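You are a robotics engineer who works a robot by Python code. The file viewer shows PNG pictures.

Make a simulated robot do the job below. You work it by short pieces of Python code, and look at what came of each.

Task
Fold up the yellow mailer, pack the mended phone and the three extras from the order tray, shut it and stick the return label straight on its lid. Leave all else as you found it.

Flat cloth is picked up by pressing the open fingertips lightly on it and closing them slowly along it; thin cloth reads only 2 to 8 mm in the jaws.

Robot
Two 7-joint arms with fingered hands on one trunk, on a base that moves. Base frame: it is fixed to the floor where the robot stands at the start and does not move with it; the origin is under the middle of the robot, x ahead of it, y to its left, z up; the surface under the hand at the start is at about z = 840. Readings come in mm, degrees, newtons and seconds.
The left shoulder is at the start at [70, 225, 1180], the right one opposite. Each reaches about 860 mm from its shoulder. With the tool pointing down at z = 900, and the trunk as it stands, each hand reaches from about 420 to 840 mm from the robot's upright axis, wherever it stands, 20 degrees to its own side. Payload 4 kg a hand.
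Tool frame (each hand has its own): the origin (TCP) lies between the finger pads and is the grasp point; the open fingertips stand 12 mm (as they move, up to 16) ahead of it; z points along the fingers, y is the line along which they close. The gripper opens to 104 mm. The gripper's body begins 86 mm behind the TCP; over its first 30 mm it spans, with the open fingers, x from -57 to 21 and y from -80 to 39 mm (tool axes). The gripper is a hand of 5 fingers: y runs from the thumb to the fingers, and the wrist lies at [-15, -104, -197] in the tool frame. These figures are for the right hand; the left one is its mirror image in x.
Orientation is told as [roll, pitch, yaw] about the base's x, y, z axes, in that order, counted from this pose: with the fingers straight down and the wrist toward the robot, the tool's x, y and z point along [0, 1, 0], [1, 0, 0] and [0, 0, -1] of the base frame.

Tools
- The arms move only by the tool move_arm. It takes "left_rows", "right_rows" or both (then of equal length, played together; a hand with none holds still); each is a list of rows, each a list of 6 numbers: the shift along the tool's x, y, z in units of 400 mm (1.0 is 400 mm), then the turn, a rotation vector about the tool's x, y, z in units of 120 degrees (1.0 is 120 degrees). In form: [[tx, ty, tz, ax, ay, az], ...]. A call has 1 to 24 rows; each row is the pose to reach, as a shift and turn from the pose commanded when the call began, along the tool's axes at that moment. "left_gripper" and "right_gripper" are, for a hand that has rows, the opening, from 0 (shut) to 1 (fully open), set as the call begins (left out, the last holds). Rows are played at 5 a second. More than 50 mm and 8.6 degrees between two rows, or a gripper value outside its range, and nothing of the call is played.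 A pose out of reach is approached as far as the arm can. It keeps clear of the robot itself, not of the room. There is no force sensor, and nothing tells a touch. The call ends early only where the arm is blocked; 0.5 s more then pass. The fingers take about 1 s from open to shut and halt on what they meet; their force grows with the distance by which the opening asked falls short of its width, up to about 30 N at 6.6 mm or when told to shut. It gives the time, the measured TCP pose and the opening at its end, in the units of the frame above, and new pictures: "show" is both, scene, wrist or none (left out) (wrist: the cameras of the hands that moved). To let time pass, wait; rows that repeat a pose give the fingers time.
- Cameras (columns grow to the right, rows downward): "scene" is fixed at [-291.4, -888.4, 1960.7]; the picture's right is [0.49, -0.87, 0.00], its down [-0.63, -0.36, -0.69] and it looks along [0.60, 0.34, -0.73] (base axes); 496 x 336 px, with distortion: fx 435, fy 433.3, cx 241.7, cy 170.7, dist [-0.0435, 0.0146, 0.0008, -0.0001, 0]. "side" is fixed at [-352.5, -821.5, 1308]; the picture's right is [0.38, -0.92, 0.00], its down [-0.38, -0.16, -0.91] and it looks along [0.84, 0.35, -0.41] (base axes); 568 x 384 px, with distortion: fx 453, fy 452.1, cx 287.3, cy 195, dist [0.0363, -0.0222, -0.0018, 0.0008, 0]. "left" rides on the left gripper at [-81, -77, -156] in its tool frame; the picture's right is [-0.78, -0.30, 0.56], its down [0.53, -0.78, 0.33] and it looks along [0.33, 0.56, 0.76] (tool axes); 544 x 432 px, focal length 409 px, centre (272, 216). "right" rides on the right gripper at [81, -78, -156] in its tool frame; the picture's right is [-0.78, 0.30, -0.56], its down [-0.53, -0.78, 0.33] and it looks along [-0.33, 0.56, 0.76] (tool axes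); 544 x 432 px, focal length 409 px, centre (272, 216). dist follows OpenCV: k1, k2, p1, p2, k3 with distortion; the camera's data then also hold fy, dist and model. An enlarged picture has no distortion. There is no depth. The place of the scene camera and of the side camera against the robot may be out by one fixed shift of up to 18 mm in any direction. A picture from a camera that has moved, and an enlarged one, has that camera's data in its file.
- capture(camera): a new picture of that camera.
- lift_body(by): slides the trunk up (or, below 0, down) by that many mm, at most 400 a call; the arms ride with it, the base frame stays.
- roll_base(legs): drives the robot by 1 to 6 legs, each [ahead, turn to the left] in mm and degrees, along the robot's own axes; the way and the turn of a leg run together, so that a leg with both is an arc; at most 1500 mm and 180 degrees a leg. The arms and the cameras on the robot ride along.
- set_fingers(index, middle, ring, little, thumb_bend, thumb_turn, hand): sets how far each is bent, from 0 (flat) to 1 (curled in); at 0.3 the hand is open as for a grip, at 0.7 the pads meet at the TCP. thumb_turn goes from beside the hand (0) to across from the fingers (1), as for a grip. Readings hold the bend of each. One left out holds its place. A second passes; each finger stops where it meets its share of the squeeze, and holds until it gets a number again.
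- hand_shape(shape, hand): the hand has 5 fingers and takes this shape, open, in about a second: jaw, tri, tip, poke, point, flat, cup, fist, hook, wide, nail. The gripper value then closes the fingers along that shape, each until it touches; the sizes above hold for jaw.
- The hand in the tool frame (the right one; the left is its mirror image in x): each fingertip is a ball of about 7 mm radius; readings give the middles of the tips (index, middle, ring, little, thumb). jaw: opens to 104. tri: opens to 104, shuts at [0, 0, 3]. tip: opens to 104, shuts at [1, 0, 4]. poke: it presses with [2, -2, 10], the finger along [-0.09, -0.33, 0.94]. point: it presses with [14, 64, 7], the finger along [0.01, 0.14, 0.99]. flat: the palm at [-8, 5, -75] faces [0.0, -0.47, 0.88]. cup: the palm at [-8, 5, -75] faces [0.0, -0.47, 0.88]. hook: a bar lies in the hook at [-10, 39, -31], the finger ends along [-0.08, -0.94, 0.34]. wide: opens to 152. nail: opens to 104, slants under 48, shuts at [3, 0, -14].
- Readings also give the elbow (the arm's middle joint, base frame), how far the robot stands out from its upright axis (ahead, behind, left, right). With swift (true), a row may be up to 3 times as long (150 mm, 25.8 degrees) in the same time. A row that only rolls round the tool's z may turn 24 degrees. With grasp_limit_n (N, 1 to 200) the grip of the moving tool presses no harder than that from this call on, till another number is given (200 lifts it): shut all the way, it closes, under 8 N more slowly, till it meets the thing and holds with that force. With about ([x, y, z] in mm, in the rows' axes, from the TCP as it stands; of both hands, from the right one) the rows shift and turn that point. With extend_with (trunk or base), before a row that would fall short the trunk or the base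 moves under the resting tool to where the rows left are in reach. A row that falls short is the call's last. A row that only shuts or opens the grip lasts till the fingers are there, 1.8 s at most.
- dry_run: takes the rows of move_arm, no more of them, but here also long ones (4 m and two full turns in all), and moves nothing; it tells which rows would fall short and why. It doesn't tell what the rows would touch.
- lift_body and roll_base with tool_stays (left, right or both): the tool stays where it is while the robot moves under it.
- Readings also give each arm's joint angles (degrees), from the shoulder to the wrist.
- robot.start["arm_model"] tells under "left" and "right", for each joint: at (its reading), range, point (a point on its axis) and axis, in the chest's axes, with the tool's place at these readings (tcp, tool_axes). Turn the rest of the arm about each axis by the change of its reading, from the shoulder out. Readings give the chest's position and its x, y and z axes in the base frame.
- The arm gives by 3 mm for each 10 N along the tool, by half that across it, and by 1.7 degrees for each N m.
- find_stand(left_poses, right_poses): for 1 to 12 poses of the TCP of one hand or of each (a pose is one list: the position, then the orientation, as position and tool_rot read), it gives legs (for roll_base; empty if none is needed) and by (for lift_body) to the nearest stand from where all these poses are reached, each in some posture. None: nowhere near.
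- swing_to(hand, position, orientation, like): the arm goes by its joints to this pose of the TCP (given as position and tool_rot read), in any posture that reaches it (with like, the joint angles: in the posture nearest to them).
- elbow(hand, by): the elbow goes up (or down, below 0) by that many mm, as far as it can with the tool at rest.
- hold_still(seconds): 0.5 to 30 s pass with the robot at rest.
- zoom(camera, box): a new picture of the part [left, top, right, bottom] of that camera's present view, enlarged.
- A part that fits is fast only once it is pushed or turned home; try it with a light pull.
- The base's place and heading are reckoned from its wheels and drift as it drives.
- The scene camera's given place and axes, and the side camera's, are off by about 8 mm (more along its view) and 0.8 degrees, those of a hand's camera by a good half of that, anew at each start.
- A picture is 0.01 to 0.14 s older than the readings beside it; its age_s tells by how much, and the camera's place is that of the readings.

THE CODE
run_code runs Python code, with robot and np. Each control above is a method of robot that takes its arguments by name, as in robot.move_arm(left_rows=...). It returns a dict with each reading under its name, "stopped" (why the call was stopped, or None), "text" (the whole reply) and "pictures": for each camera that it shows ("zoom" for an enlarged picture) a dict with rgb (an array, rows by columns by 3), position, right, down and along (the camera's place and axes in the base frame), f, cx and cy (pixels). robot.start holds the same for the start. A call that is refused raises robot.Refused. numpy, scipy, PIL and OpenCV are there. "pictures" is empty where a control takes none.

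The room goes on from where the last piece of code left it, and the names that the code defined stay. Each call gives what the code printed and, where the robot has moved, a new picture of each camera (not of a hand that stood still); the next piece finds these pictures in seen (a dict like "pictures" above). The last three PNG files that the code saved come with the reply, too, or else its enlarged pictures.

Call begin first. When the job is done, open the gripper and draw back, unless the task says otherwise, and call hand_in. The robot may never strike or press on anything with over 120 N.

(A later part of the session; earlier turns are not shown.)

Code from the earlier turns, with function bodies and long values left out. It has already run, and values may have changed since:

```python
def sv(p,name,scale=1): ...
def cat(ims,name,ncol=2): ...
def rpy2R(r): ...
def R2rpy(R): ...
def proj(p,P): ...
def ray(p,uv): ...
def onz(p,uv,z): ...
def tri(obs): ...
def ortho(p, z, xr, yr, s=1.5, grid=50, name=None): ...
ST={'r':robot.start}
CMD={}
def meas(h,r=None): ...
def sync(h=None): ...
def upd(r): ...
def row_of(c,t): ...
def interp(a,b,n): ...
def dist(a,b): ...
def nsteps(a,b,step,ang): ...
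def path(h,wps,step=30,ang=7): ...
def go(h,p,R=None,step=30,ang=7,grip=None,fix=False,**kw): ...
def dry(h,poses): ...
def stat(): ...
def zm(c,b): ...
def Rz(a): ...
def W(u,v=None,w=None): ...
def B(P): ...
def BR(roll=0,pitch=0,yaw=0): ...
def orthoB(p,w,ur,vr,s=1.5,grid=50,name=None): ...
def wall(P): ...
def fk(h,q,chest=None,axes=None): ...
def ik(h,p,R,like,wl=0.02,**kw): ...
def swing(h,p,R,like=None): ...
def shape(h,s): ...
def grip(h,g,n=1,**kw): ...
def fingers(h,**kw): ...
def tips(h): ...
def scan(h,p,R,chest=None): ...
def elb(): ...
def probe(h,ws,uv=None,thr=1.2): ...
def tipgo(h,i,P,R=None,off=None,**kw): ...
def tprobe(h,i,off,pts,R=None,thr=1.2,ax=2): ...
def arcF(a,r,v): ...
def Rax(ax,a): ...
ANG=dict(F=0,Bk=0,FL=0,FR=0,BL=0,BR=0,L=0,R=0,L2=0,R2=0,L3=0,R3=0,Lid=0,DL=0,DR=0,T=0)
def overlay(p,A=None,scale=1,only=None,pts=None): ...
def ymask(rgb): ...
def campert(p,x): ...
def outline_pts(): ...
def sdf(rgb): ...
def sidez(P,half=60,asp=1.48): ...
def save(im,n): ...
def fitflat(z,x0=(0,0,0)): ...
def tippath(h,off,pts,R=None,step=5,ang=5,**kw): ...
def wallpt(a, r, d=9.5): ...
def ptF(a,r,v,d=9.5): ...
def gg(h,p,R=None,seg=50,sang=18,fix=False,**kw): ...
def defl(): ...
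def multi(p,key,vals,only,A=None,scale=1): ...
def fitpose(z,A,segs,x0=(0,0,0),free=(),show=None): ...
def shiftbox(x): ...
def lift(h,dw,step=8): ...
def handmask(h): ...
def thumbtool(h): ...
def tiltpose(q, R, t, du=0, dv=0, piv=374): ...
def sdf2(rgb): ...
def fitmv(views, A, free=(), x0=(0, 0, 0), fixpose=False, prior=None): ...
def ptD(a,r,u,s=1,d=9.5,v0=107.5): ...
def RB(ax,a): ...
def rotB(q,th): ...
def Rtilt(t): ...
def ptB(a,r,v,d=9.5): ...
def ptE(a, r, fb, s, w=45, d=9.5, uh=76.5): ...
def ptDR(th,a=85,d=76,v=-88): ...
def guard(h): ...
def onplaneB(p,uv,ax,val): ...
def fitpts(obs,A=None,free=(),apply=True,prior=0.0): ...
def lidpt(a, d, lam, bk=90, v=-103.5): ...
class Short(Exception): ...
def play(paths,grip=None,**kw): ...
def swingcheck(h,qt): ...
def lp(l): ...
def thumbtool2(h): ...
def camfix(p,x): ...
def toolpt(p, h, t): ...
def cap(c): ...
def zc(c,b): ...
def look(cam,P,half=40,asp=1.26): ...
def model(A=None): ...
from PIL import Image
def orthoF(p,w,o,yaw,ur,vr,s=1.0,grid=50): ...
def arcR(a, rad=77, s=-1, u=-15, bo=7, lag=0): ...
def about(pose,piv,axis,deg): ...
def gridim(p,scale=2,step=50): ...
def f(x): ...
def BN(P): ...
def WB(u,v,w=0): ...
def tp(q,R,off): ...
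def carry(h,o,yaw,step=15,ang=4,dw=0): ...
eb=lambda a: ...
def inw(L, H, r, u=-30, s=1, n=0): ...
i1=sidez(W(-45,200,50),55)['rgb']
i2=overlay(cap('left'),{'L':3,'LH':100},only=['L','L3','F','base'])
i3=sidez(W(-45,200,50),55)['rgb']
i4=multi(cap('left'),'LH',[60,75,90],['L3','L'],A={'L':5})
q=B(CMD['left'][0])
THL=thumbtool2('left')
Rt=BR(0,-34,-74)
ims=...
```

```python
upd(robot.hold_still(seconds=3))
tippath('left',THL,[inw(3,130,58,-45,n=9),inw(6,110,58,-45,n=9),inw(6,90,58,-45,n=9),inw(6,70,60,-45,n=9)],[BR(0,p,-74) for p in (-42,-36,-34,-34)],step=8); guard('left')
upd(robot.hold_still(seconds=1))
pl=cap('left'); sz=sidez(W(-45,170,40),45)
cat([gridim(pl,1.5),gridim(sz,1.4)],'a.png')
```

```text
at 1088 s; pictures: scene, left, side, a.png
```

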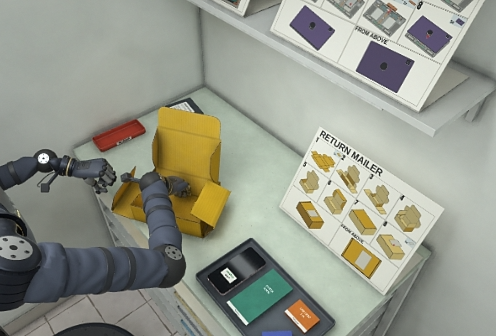

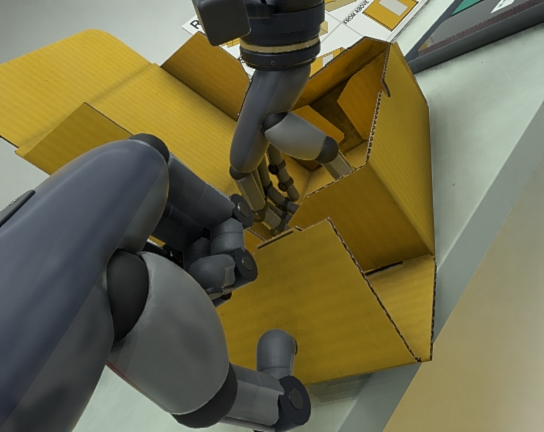

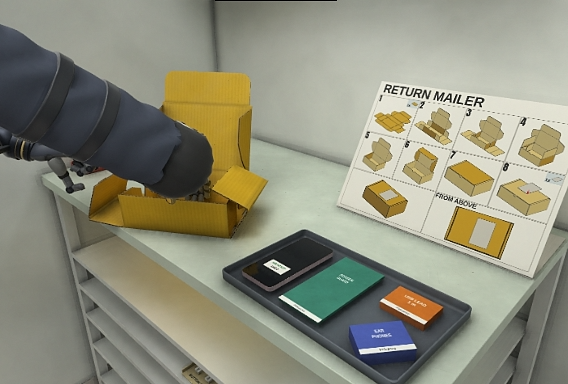

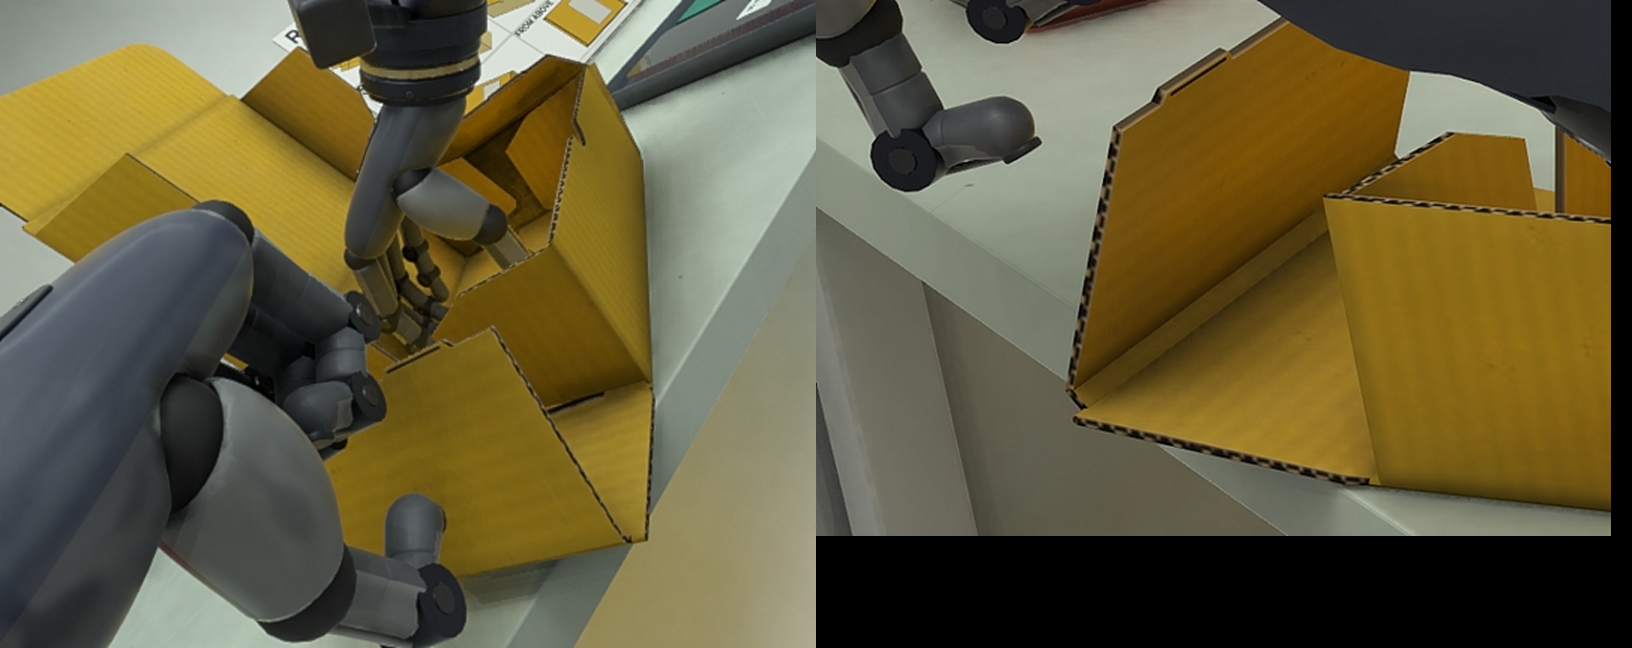

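```python
s=1.5; ANG.update(L=6,LH=100)
fitpts([(pl,(-77,119,2),(652/s,385/s)),(pl,(-25,113.5,3.4),(546/s,411/s)),(pl,('F',5),(551/s,246/s)),(pl,('L',1),(647/s,540/s)),(pl,('L3',1),(494/s,328/s)),(pl,('Lid',2),(22/s,228/s)),(pl,('DL',4),(128/s,154/s)),(pl,('F',1),(585/s,64/s))],free=('F','L','LH','Bk','DL'))
M=model(); e=M['L3'][1]; print(e, np.hypot(e[1]-119,e[2]-2), M['DL'].round(),M['BL'].round())
Image.fromarray(overlay(pl,scale=1.5)).save('a.png')
```

```text
fit [  0.5   1.    0.2  87.3   5.6 102.7  74.8 105.3] res [[0.6, 1.2], [-1.1, 2.2], [-0.5, -2.2], [0.6, -0.7], [0.1, 0.1], [1.6, 0.2], [-0.0, -0.0], [0.3, 1.0]]
[-71.  174.5  86.6] 101.14256682250718 [[ 98. 106.  78.]
 [ 82. 101.  92.]
 [ 68.  95. 120.]
 [ 55.  88. 159.]
 [ 72.  88. 210.]
 [141. 106. 213.]] [[ 77. 116.   5.]
 [  8. 109.  24.]
 [ 23. 109.  79.]
 [ 51. 111.  83.]
 [ 96. 116.  74.]]
at 1088 s; pictures: a.png
```

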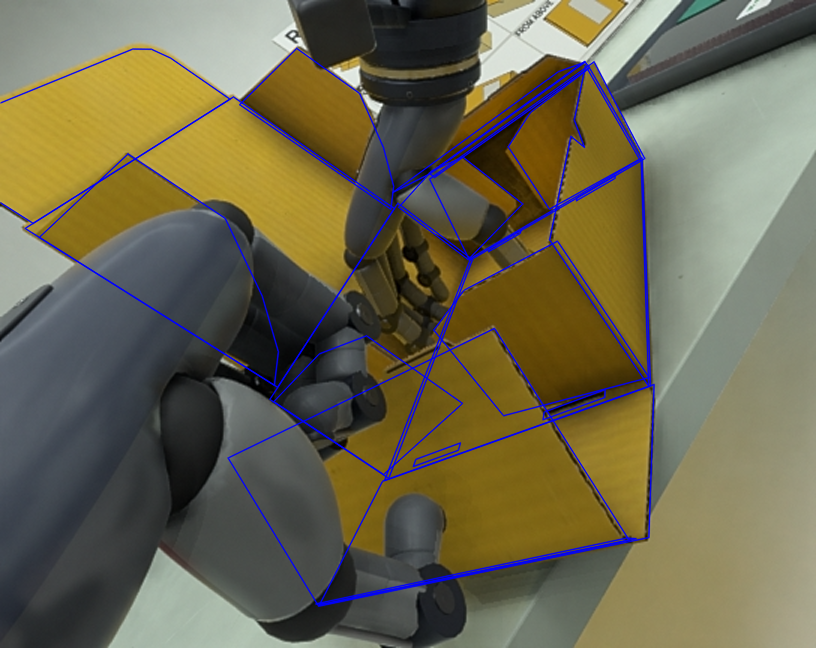

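```python
tippath('left',THL,[(-55,250,90),(-60,262,120)],BR(0,-20,-72),step=12); guard('left')
shape('left','flat'); r=upd(robot.hold_still(seconds=1)); ML=np.array(r['left_fingertips'][1]); sync('left'); print(ML,B(tips('left')).round())
Rf=BR(0,-8,-70)
for q in [(-62,205,135),(-66,226,100),(-66,226,50),(-66,222,-3)]:
    pp,_=tp(q,Rf,ML); gg('left',pp,Rf,step=15); print(elb(),ST['r']['left_joint angles'])
print(B(tips('left')).round(),BN(tips('left')).round())
cat([overlay(cap('left')),sidez(W(-45,200,20),45)['rgb']],'a.png')
```

```text
[ 10.5 105.8 -19.8] [[-33. 150. 174.]
 [ -7. 147. 173.]
 [ 11. 163. 174.]
 [ 25. 193. 178.]
 [-73. 185. 181.]]
143 [-44.0, 29.4, 17.2, 143.8, 51.8, -58.8, -26.2]
149 [-49.0, 28.1, 17.7, 138.5, 55.3, -52.0, -34.9]
154 [-47.2, 27.2, 12.0, 130.0, 54.9, -45.8, -40.7]
163 [-43.7, 25.9, 6.8, 120.2, 56.1, -40.3, -47.4]
[[ -91.  224.   -0.]
 [ -65.  223.   -4.]
 [ -47.  238.   -0.]
 [ -34.  267.    9.]
 [-130.  256.   17.]] [[-200.   28.   -0.]
 [-177.   41.   -4.]
 [-170.   63.   -0.]
 [-174.   95.    9.]
 [-250.   34.   17.]]
at 1098 s; pictures: scene, left, side, a.png
```

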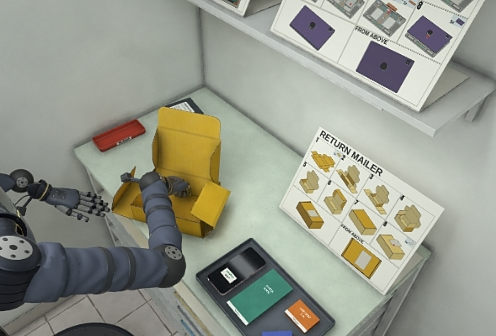

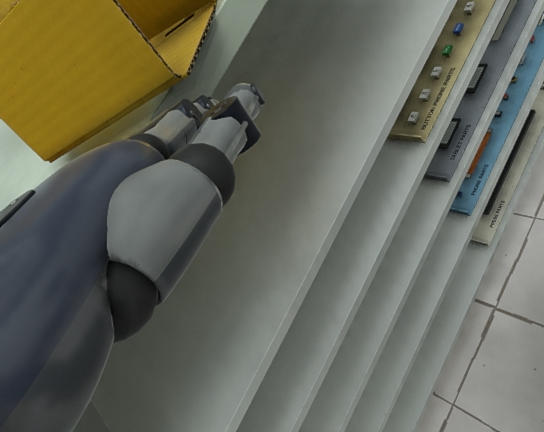

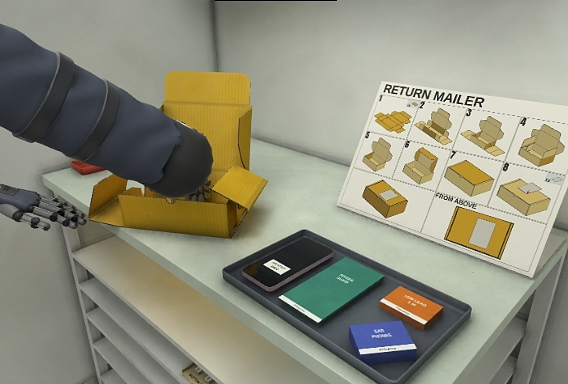

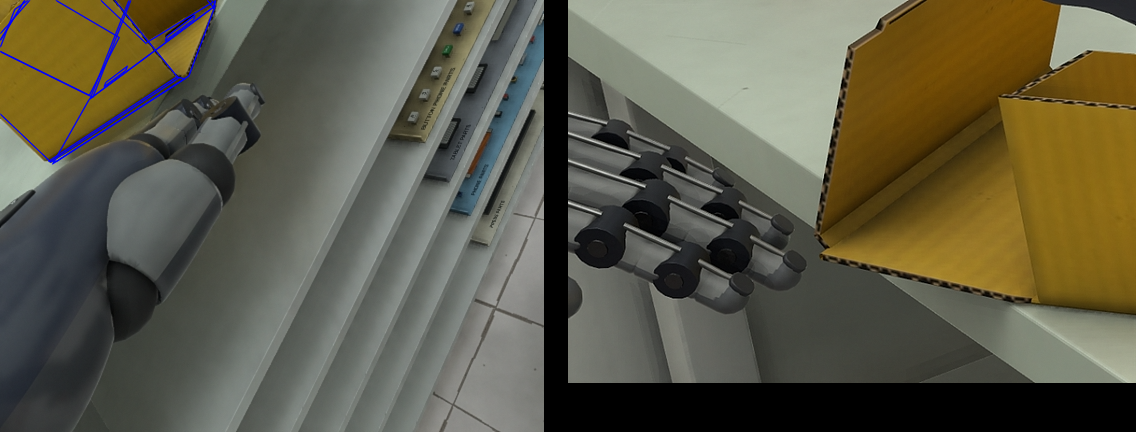

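```python
sync('right'); q=B(CMD['right'][0]); print(q)
go('right',W(q[0]-2,q[1],24),BR(0,0,0),step=5); go('right',W(q[0]-2,0,24),step=8); go('right',W(21,0,24),step=8,fix=True); go('right',W(21,0,6.5),step=4)
i0=overlay(cap('left'))
tippath('left',ML,[(-65,200,-4),(-64,184,-3)],Rf,step=6)
tippath('left',ML,[(-64,184,8)]+[ptD(a,62,u,1,v0=119) for a,u in [(22,-62),(28,-58),(34,-54),(40,-50),(46,-46)]],Rf,step=4); guard('left')
print(defl(),elb())
cat([i0,overlay(cap('left'),{'L':45},only=['L','L3','DL','BL']),sidez(W(-20,130,60),55)['rgb'],look('scene',W(30,110,70),45,1.476)['rgb']],'a.png')
```

```text
[20.7 25.5 15.2]
[array([-1.3,  0.4, -0.9]), array([3.5, 0.5, 9.2])] 187
at 1108 s; pictures: scene, right, left, side, a.png
```

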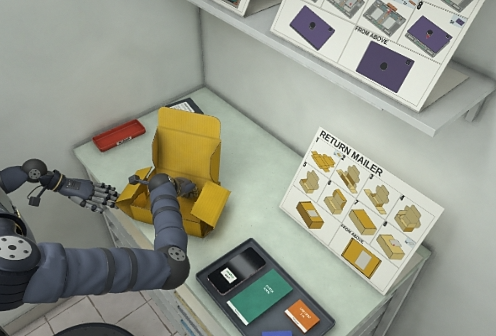

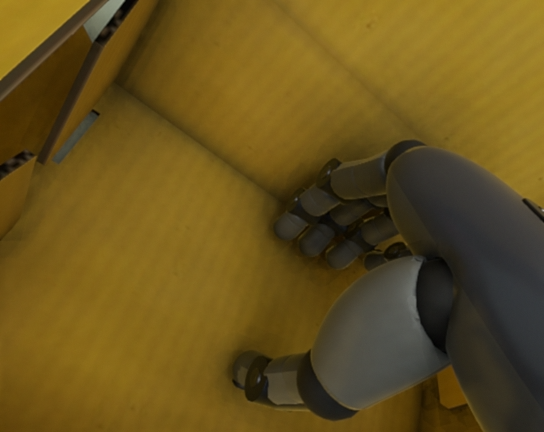

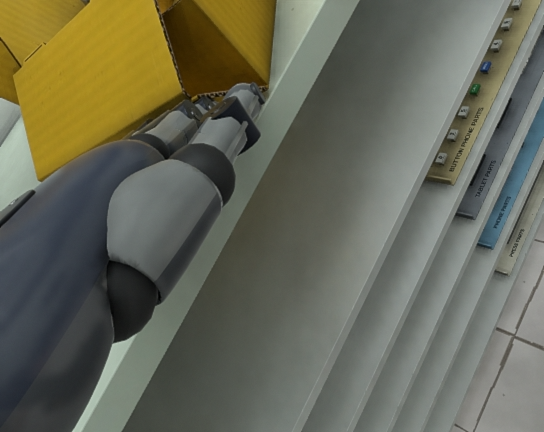

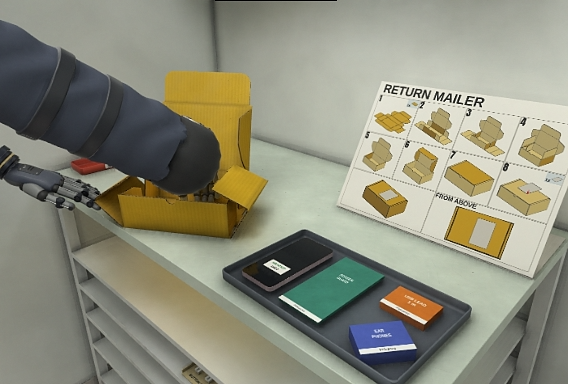

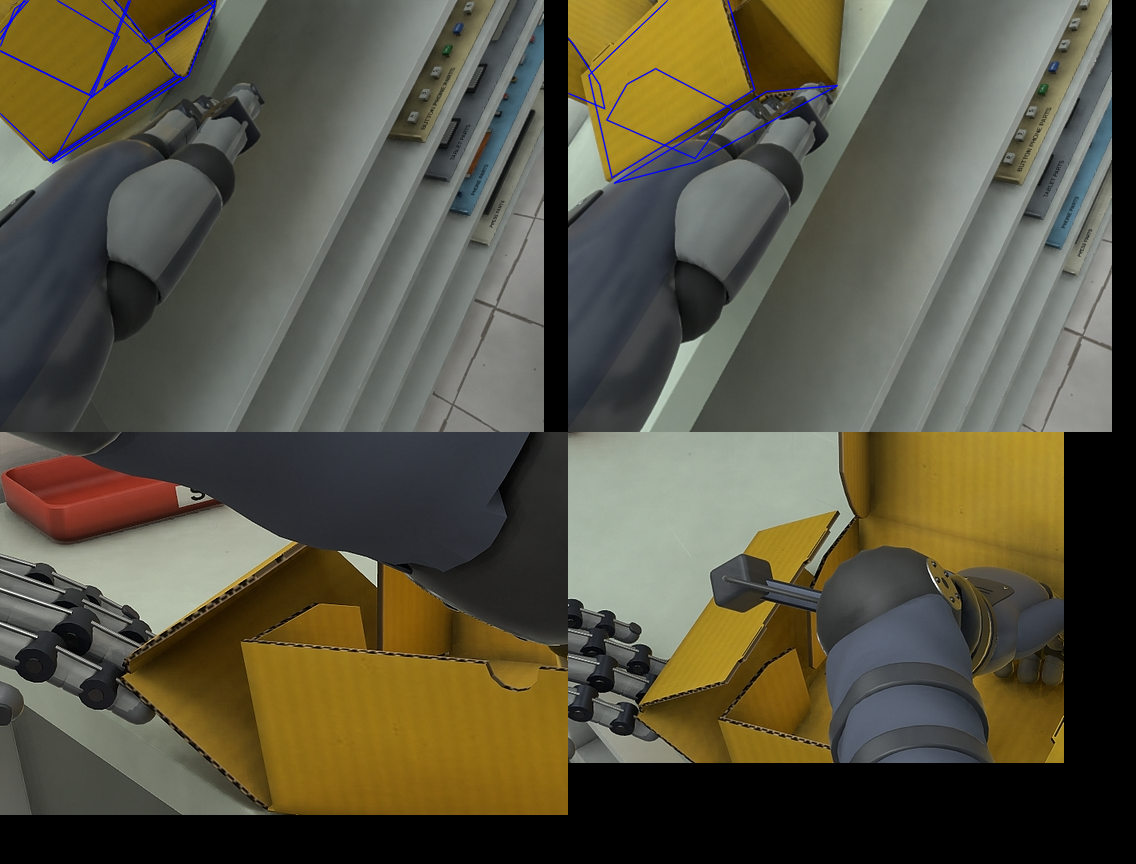

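```python
ims=[]
for aa in ([(52,-42),(58,-38)],[(65,-33),(72,-28)]):
    tippath('left',ML,[ptD(a,61,u,1,v0=119,d=8.5) for a,u in aa],Rf,step=4); guard('left')
    ims+=[overlay(cap('left'),{'L':aa[-1][0]},only=['L','L3','DL']),look('scene',W(40,100,80),35,1.476)['rgb'],cap('right')['rgb']]; print(defl())
cat(ims,'a.png',3)
```

```text
[array([-1.8, -0.7,  0.8]), array([3.7, 0.4, 9.1])]
[array([-1.6,  0.9,  0.3]), array([3.8, 0.7, 9.2])]
at 1111 s; pictures: scene, left, side, a.png
```

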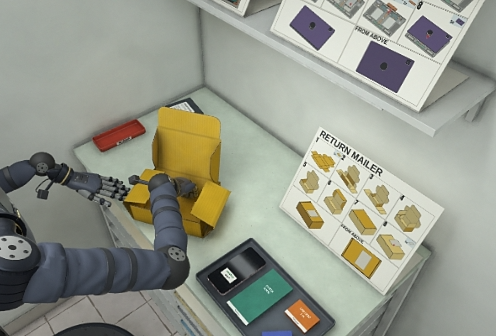

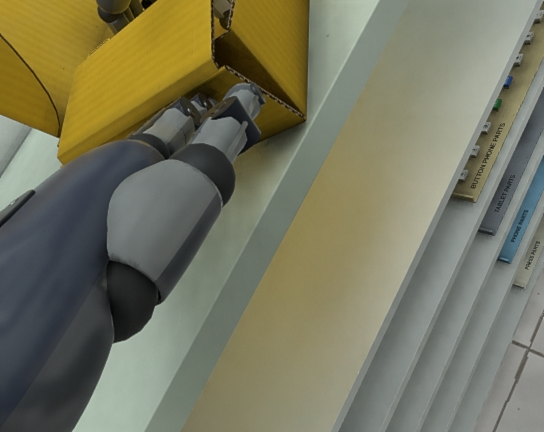

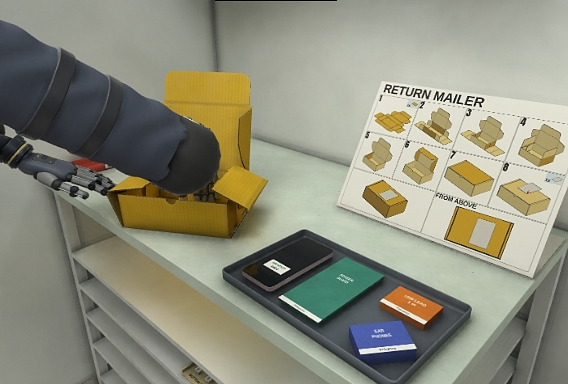

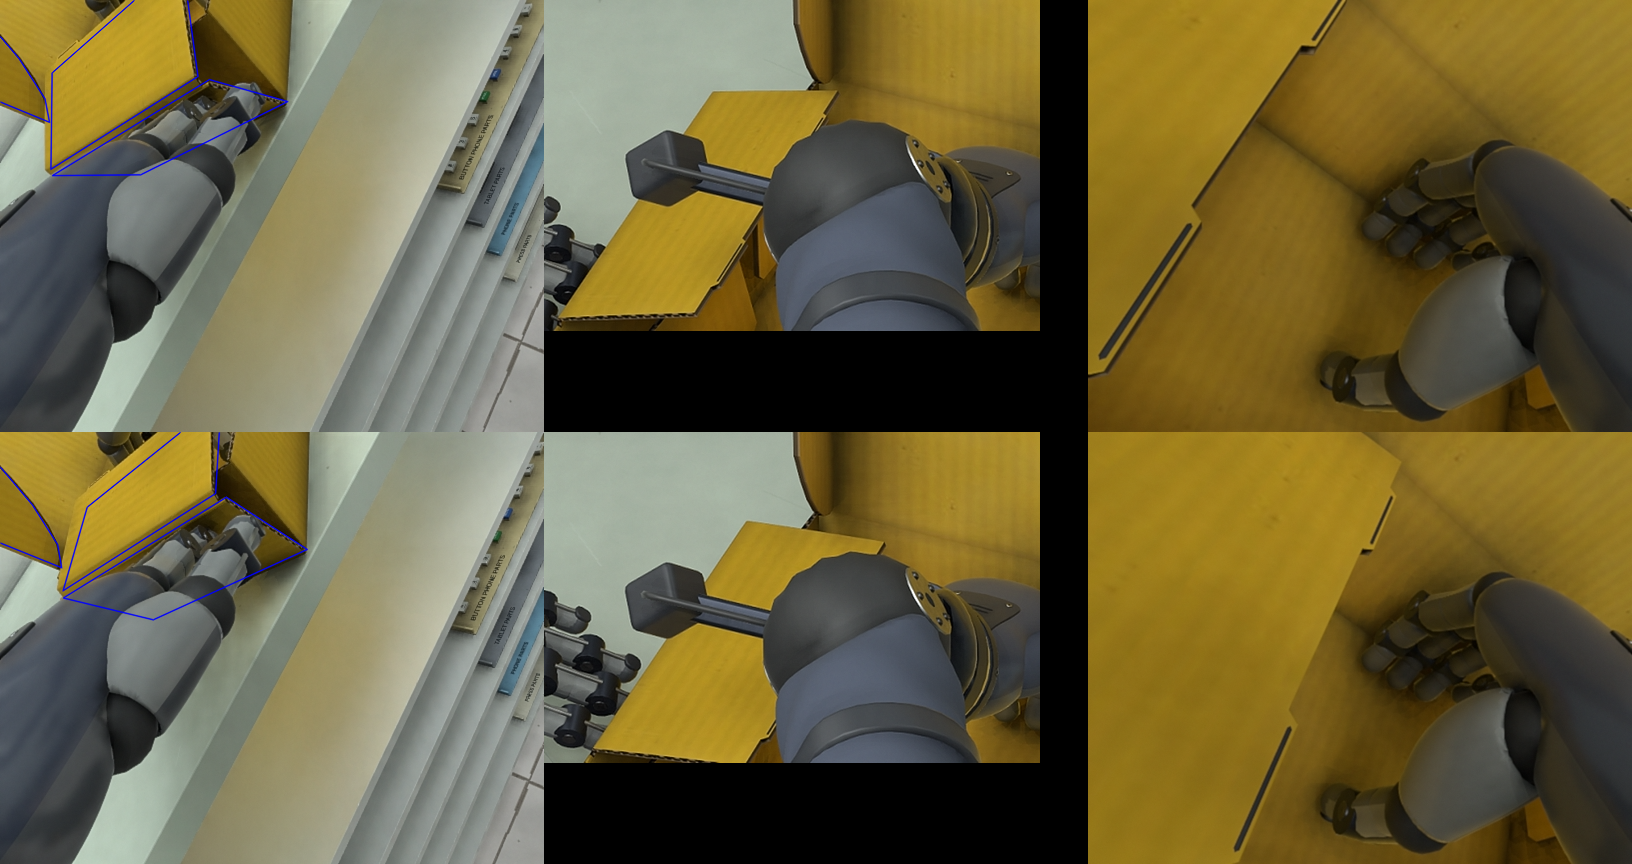

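```python
tippath('left',ML,[ptD(a,60,u,1,v0=119,d=8.5) for a,u in [(79,-24),(86,-20)]],Rf,step=4); guard('left')
ims=[overlay(cap('left'),{'L':86},only=['L','L3','DL']),look('scene',W(40,100,80),35,1.476)['rgb'],cap('right')['rgb']]; print(defl())
upd(robot.hold_still(seconds=3))
tippath('left',ML,[ptD(a,58,-20,1,v0=119,d=8.5) for a in (75,65,55)]+[(-22,180,45),(-25,198,65)],Rf,step=8); guard('left')
ims+=[overlay(cap('left'),{'L':62,'LH':95},only=['L','L3','DL']),look('scene',W(40,100,80),35,1.476)['rgb'],cap('right')['rgb']]
cat(ims,'a.png',3); stat()
```

```text
[array([-0.1,  0. ,  0.6]), array([ 3.6, -0. ,  9. ])]
left [277.0, -2.9, 871.1] [0.1, -8.0, -59.1] w 0.1 j [-36.0, 26.2, 11.7, 128.4, 52.9, -55.0, -36.5] elb [-50.6, 263.3, 1053.4] err [-0.2  0.3  0.4]
right [424.5, -270.2, 855.7] [-0.2, -0.3, 10.7] w 57.2 j [54.3, 13.1, -84.1, 78.1, 31.1, -51.0, 43.8] elb [90.5, -502.5, 1115.9] err [3.6 1.1 9.2]
base [-112.1, -111.8, -22.2] chest [-114.1, -115.3, 1301.4] t 1118.8
at 1119 s; pictures: scene, left, side, a.png
```

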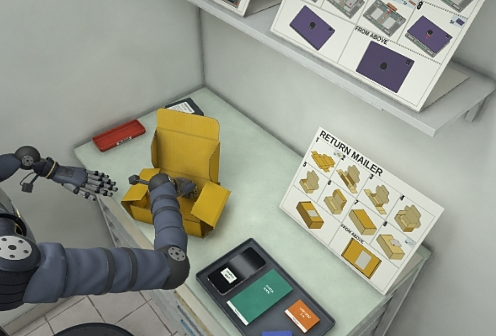

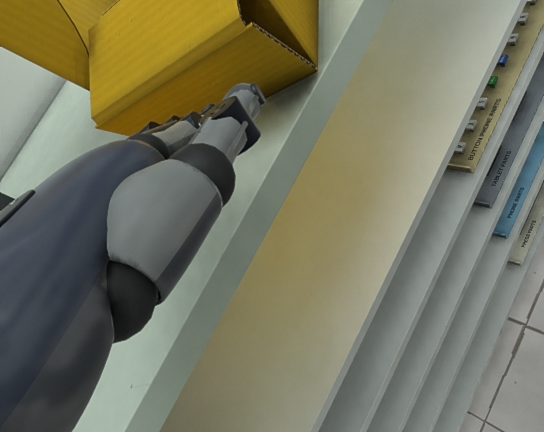

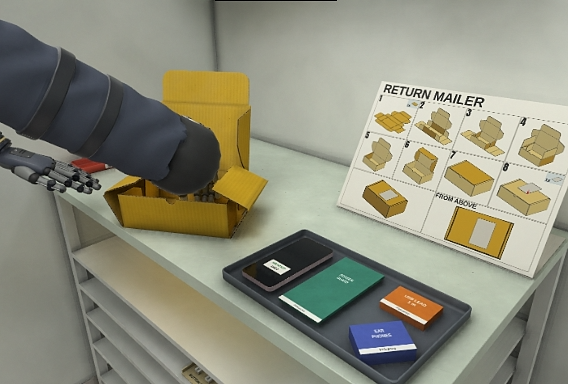

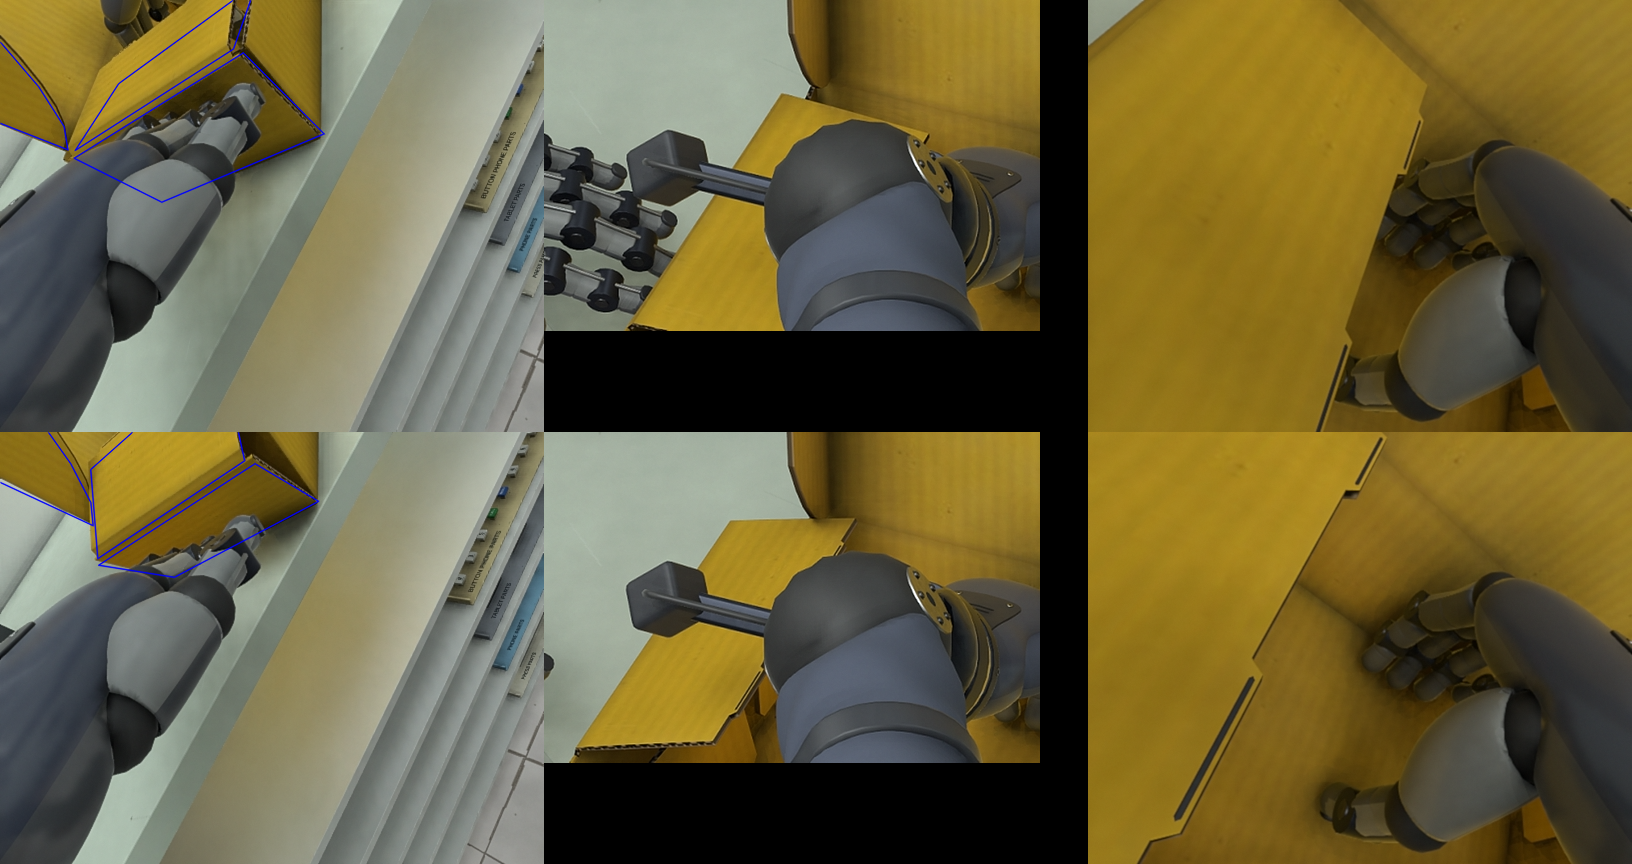

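```python
go('right',W(19,0,24),BR(0,0,0),step=5); go('right',W(-5,0,26),step=8); go('right',W(-8,0,130),step=20)
sync('right'); gg('right',W(-50,-20,165),BR(0,0,0)); gg('right',W(-110,-170,190),BR(0,0,0))
sync('left'); q=B(CMD['left'][0]); gg('left',W(q[0]+20,q[1]-20,q[2]+75),BR(0,-10,-72))
shape('left','jaw'); grip('left',0.9,n=2); sync('left')
gg('left',W(-42,150,150),BR(0,-20,-88),fix=True)
ANG.update(L=65,LH=95,Bk=79)
pl=cap('left'); pr=cap('right'); cat([overlay(pl,scale=1.5),overlay(pr,scale=1.5)],'a.png'); stat(); print(elb())
```

```text
left [333.6, -135.8, 989.1] [-0.2, -20.0, -77.1] w 94.9 j [-4.4, 30.9, -2.5, 127.8, 63.9, -67.0, -31.3] elb [101.0, 222.9, 1019.0] err [ 2.8 -0.  -0.9]
right [326.2, -464.3, 1030.5] [0.1, 0.0, 11.3] w 57.5 j [65.3, 52.2, -72.5, 111.3, 59.7, -59.3, 27.0] elb [-41.6, -656.9, 1215.5] err [ 2.1 -1.5  0.5]
base [-112.1, -111.8, -22.2] chest [-111.5, -116.2, 1300.2] t 1135.7
145
at 1136 s; pictures: scene, right, left, side, a.png
```

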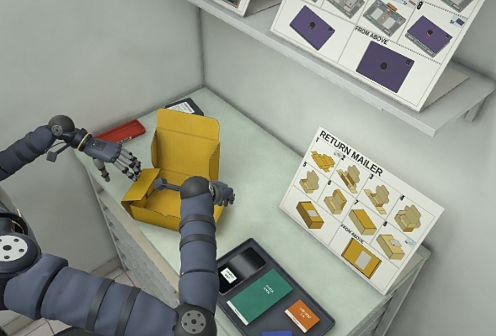

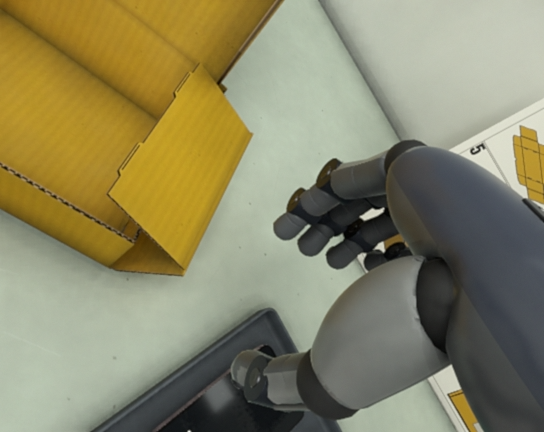

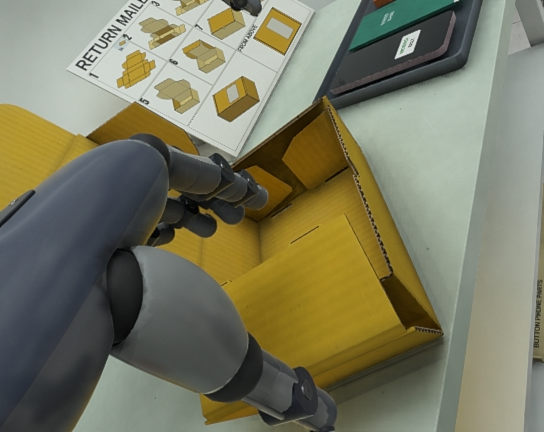

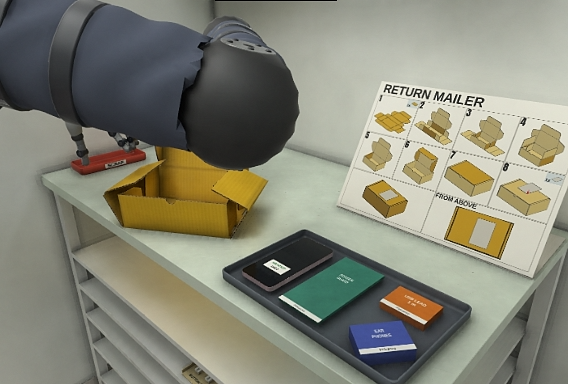

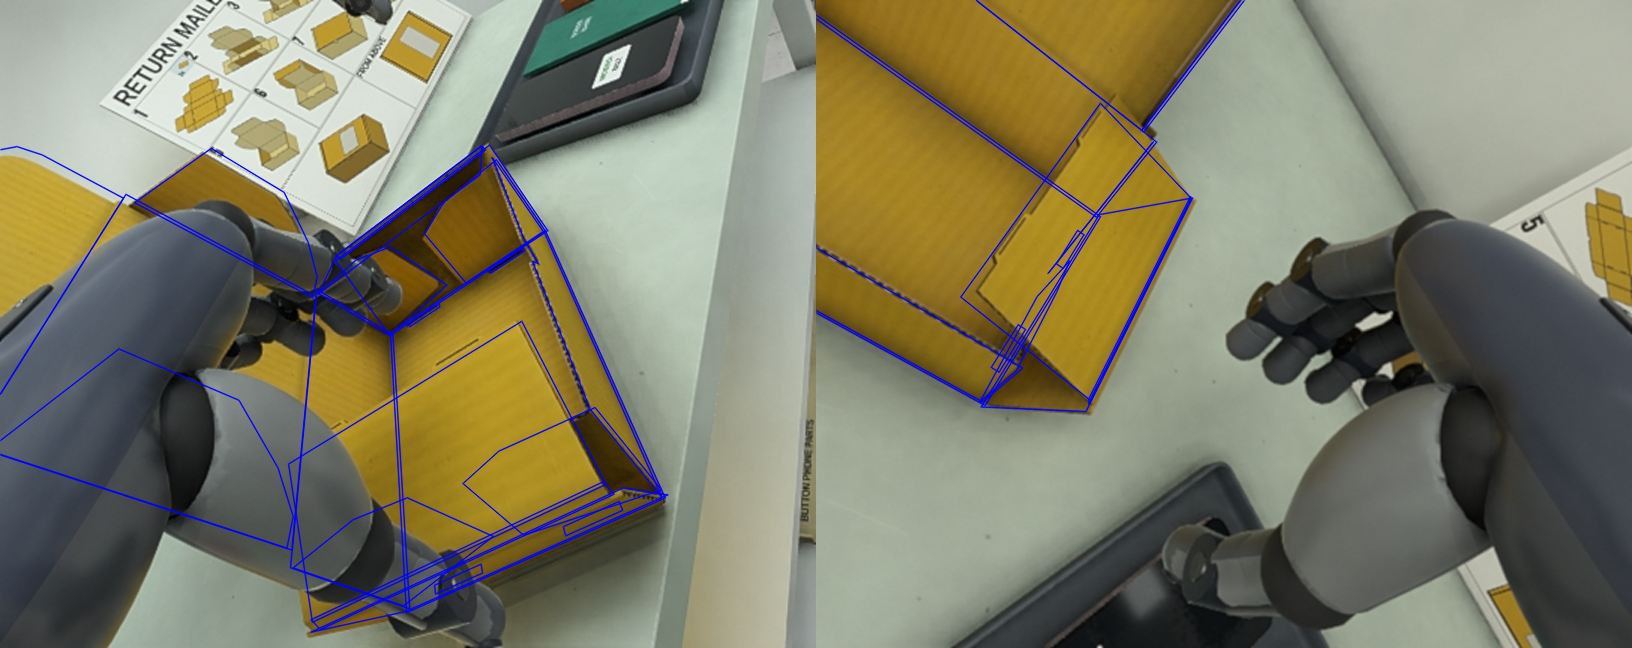

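```python
def FT(a,c,r=55,wt=60):
    A,C=np.radians([a,c]); H=(A+C)/2
    R=np.array([119+77.5*np.cos(A),2+77.5*np.sin(A)])+6.5*np.array([np.cos(H),np.sin(H)])
    F=R+r*np.array([np.cos(C),np.sin(C)])+8.5*np.array([np.sin(C),-np.cos(C)])
    T=np.array([119,2])+wt*np.array([np.cos(A),np.sin(A)])+8.5*np.array([np.sin(A),-np.cos(A)])
    return F,T
def strad(h,F,T,u=-42,step=5,ang=4,extra=0,**kw):
    s=1 if h=='left' else -1
    F=np.array(F,float);T=np.array(T,float); d=F-T; D=np.linalg.norm(d); pitch=-np.degrees(np.arctan2(d[1],-d[0]))
    R=BR(0,pitch,-90*s); m=(F+T)/2; P=W(u,s*m[0],m[1])-3*R[:,2]; g=float(np.clip((D-15)/104+extra,0,1))
    ps=path(h,[(P,R)],step,ang); ps+= [ps[-1]]*max(0,2-len(ps))
    play({h:ps},grip={h:g},**kw)
    t=B(tips(h)); print('pitch',round(pitch),'g',round(g,2),'F',t[1].round(),'T',t[4].round(),'want',F.round(),T.round(),'defl',defl()[0 if h=='left' else 1])
strad('left',(100,135),(190,75),step=12,ang=6); guard('left')
strad('left',(94,115),(168,55),step=6)
ims=[cap('left')['rgb'],sidez(W(-40,110,60),45)['rgb']]
for a,c in ((68,165),(76,174),(84,184)):
    strad('left',*FT(a,c))
ims+=[cap('left')['rgb'],sidez(W(-40,110,60),45)['rgb']]
cat(ims,'a.png'); print(elb())
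```

```text
pitch -34 g 0.9 F [-32.  98. 134.] T [-42. 191.  73.] want [100. 135.] [190.  75.] defl [ 0.6 -0.2 -1.3]
pitch -39 g 0.77 F [-29.  95. 115.] T [-40. 169.  56.] want [ 94. 115.] [168.  55.] defl [1.7 0.9 1.5]
pitch -41 g 0.56 F [-29.  96. 101.] T [-41. 141.  67.] want [ 94. 102.] [149.  54.] defl [1.9 0.8 0.7]
pitch -32 g 0.55 F [-28.  80.  97.] T [-39. 143.  59.] want [80. 97.] [142.  58.] defl [3.3 0.5 1.3]
pitch -23 g 0.55 F [-29.  65.  92.] T [-41. 134.  64.] want [67. 88.] [134.  61.] defl [ 1.7 -0.5  3.4]
188
at 1141 s; pictures: scene, left, side, a.png
```

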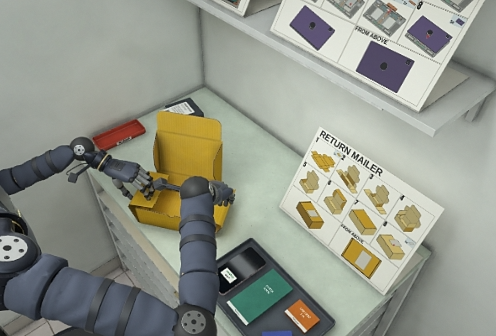

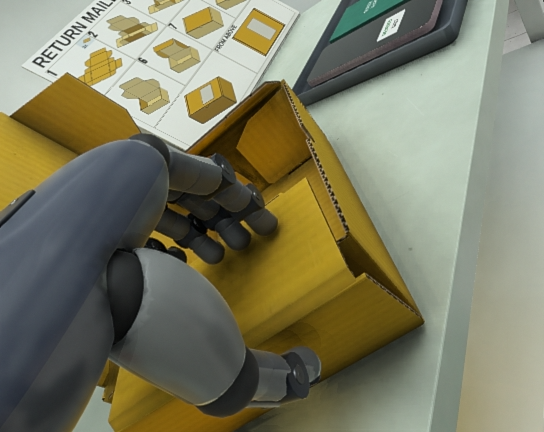

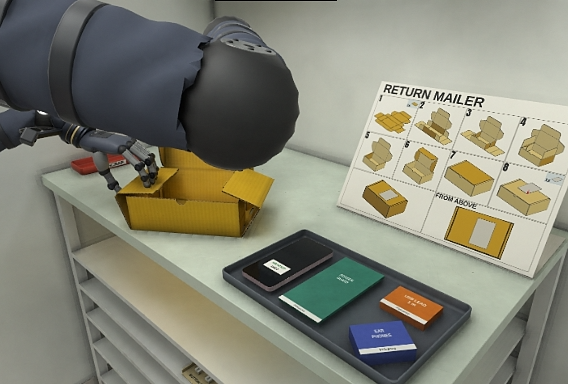

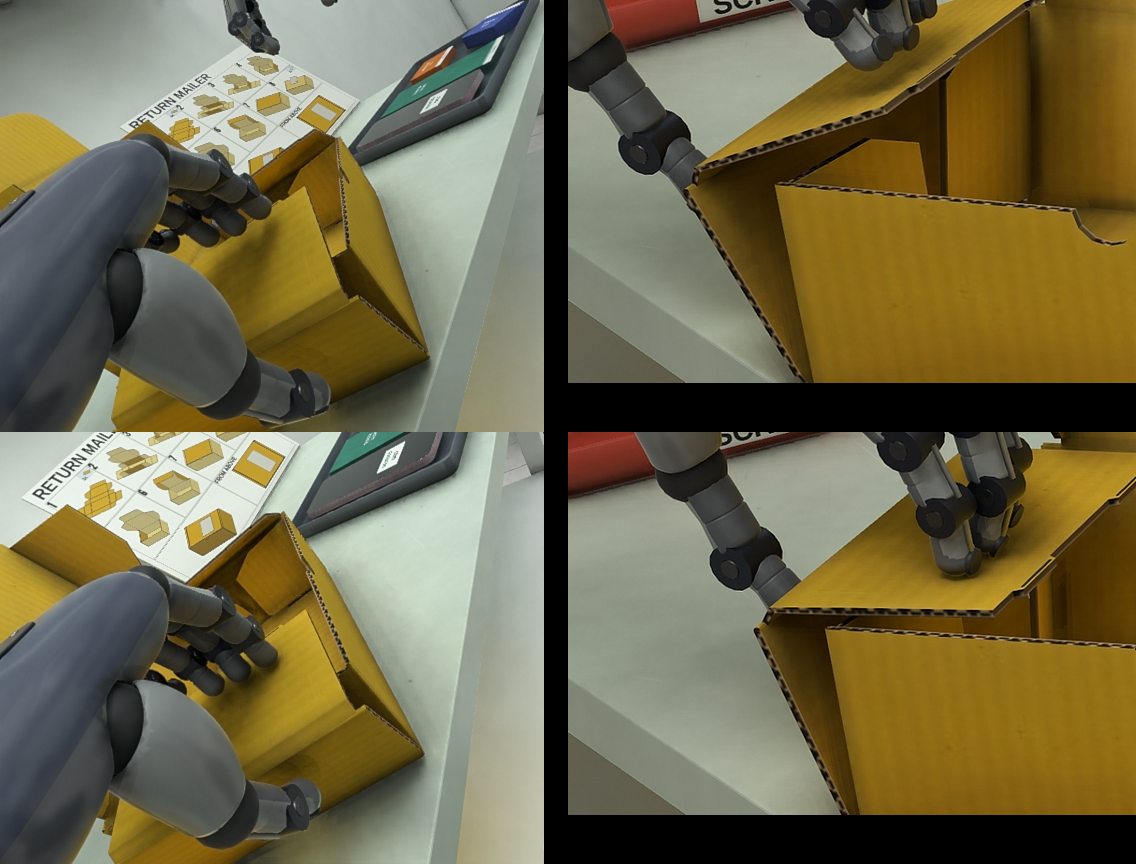

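```python
pl=cap('left')
fitpts([(pl,(-78,119,1),(423,322)),(pl,('F',1),(284,82)),(pl,('F',5),(347,238)),(pl,('L',1),(366,273))],free=('F','L'))
t=B(tips('left')); print(t.round())
ims=[]
for seq in (((82,190),(87,200),(89,212)),((90,224),(90,238))):
    for a,c in seq: strad('left',*FT(a,c,r=50,wt=60-max(0,c-195)*0.5))
    ims+=[cap('left')['rgb'],sidez(W(-40,100,50),45)['rgb']]
cat(ims,'a.png'); print(elb())
```

```text
fit [  1.6 -17.1   2.9  87.7  72.5] res [[1.5, -0.0], [0.8, 1.2], [-0.7, -1.5], [-1.1, 0.5]]
[[-44.  86.  91.]
 [-26.  83.  92.]
 [-11.  85.  95.]
 [  5.  88. 106.]
 [-35. 153.  64.]]
pitch -20 g 0.49 F [-28.  75.  84.] T [-39. 139.  62.] want [74. 83.] [136.  60.] defl [2.2 0.7 2.3]
pitch -14 g 0.47 F [-28.  67.  82.] T [-40. 130.  65.] want [68. 74.] [130.  59.] defl [ 2.4 -1.5  6.6]
left off by [ 2.  -0.3 15. ] 2.3 [4.6, 19.6, -17.3, 114.6, 44.4, -68.5, -28.7]
[]
Traceback (most recent call last):
  File "code149", line 6, in <module>
    for a,c in seq: strad('left',*FT(a,c,r=50,wt=60-max(0,c-195)*0.5))
                    ~~~~~^^^^^^^^^^^^^^^^^^^^^^^^^^^^^^^^^^^^^^^^^^^^^
  File "code148", line 12, in strad
    play({h:ps},grip={h:g},**kw)
    ~~~~^^^^^^^^^^^^^^^^^^^^^^^^
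  File "code76", line 22, in play
    raise Short()
Short
at 1145 s; pictures: scene, left, side
```

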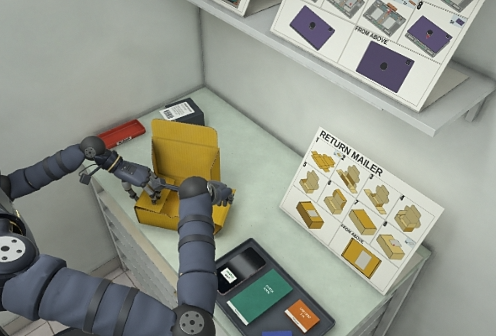

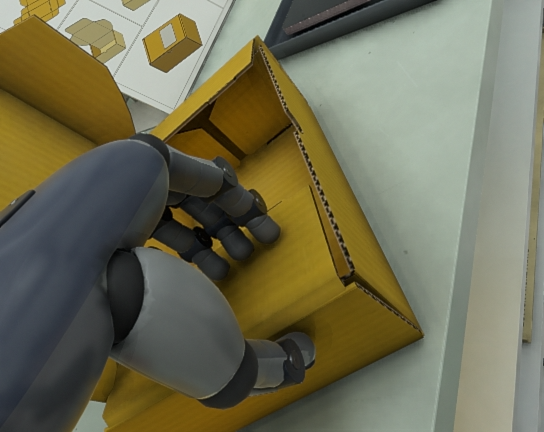

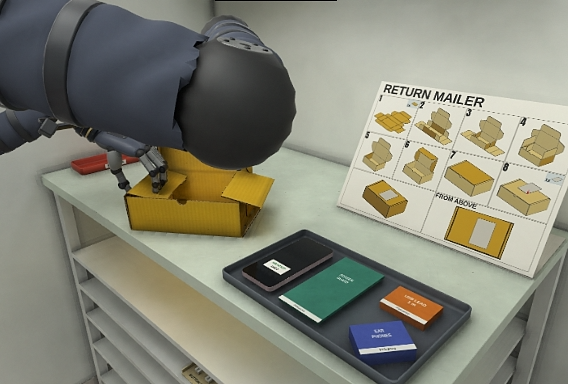

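```python
z0=sidez(W(-60,115,70),25)['rgb']; l0=look('left',W(-75,118,78),70)['rgb']; c0=look('scene',W(30,110,75),30,1.476)['rgb']
print(B(tips('left')).round(),ST['r']['left_fingertips'],ST['r']['left_bend'])
lift('left',12,4); print(defl())
cat([z0,l0,c0,sidez(W(-60,115,70),25)['rgb']],'a.png')
```

```text
[[-45.  69.  79.]
 [-29.  69.  80.]
 [-14.  72.  82.]
 [  3.  74.  94.]
 [-40. 127.  67.]] [[-5.6, 29.0, 3.0], [10.6, 29.9, 2.1], [26.2, 27.0, 0.0], [42.8, 27.9, -11.8], [0.0, -29.9, 3.0]] [0.52, 0.53, 0.55, 0.55, 0.53, 1.0]
[array([ 3. , -0.5,  6.6]), array([-0.2, -0.1,  2.1])]
at 1146 s; pictures: scene, side, a.png
```

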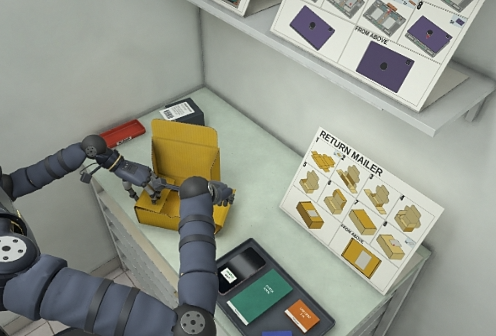

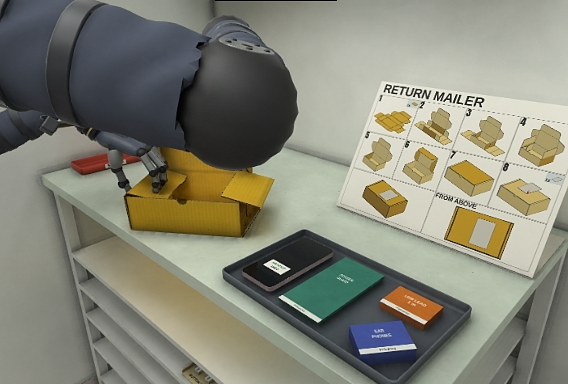

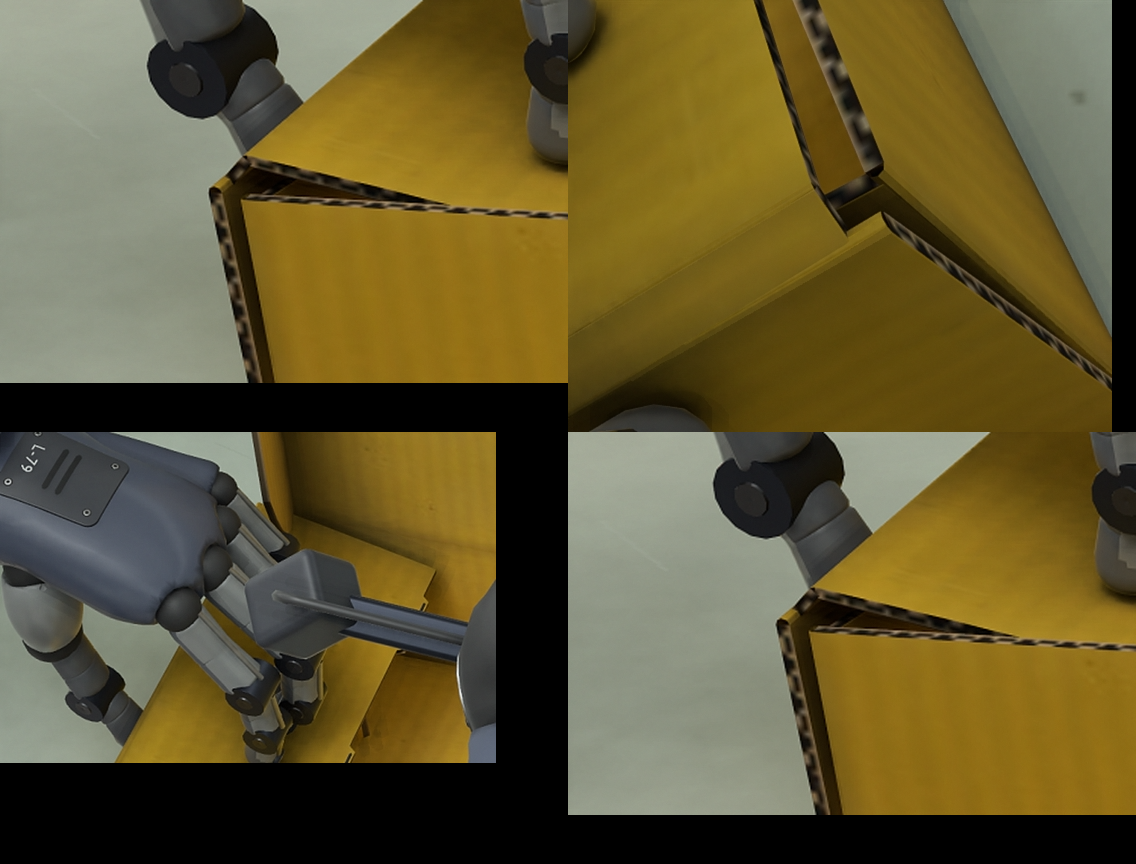

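```python
lift('left',5,4); print(defl())
z0=sidez(W(0,90,50),32); pr=cap('right')
c0=look('scene',W(60,90,75),22,1.476)
cat([gridim(z0,1.4),overlay(z0,{'L':87,'LH':105,'Bk':86},scale=1.4,only=['BL','FL','Bk','L3']),gridim(c0,1.4),gridim(pr,1.2)],'a.png')
```

```text
[array([ 2.2, -0.3,  2.1]), array([ 0.8, -0.7,  0.7])]
at 1146 s; pictures: scene, side, a.png
```

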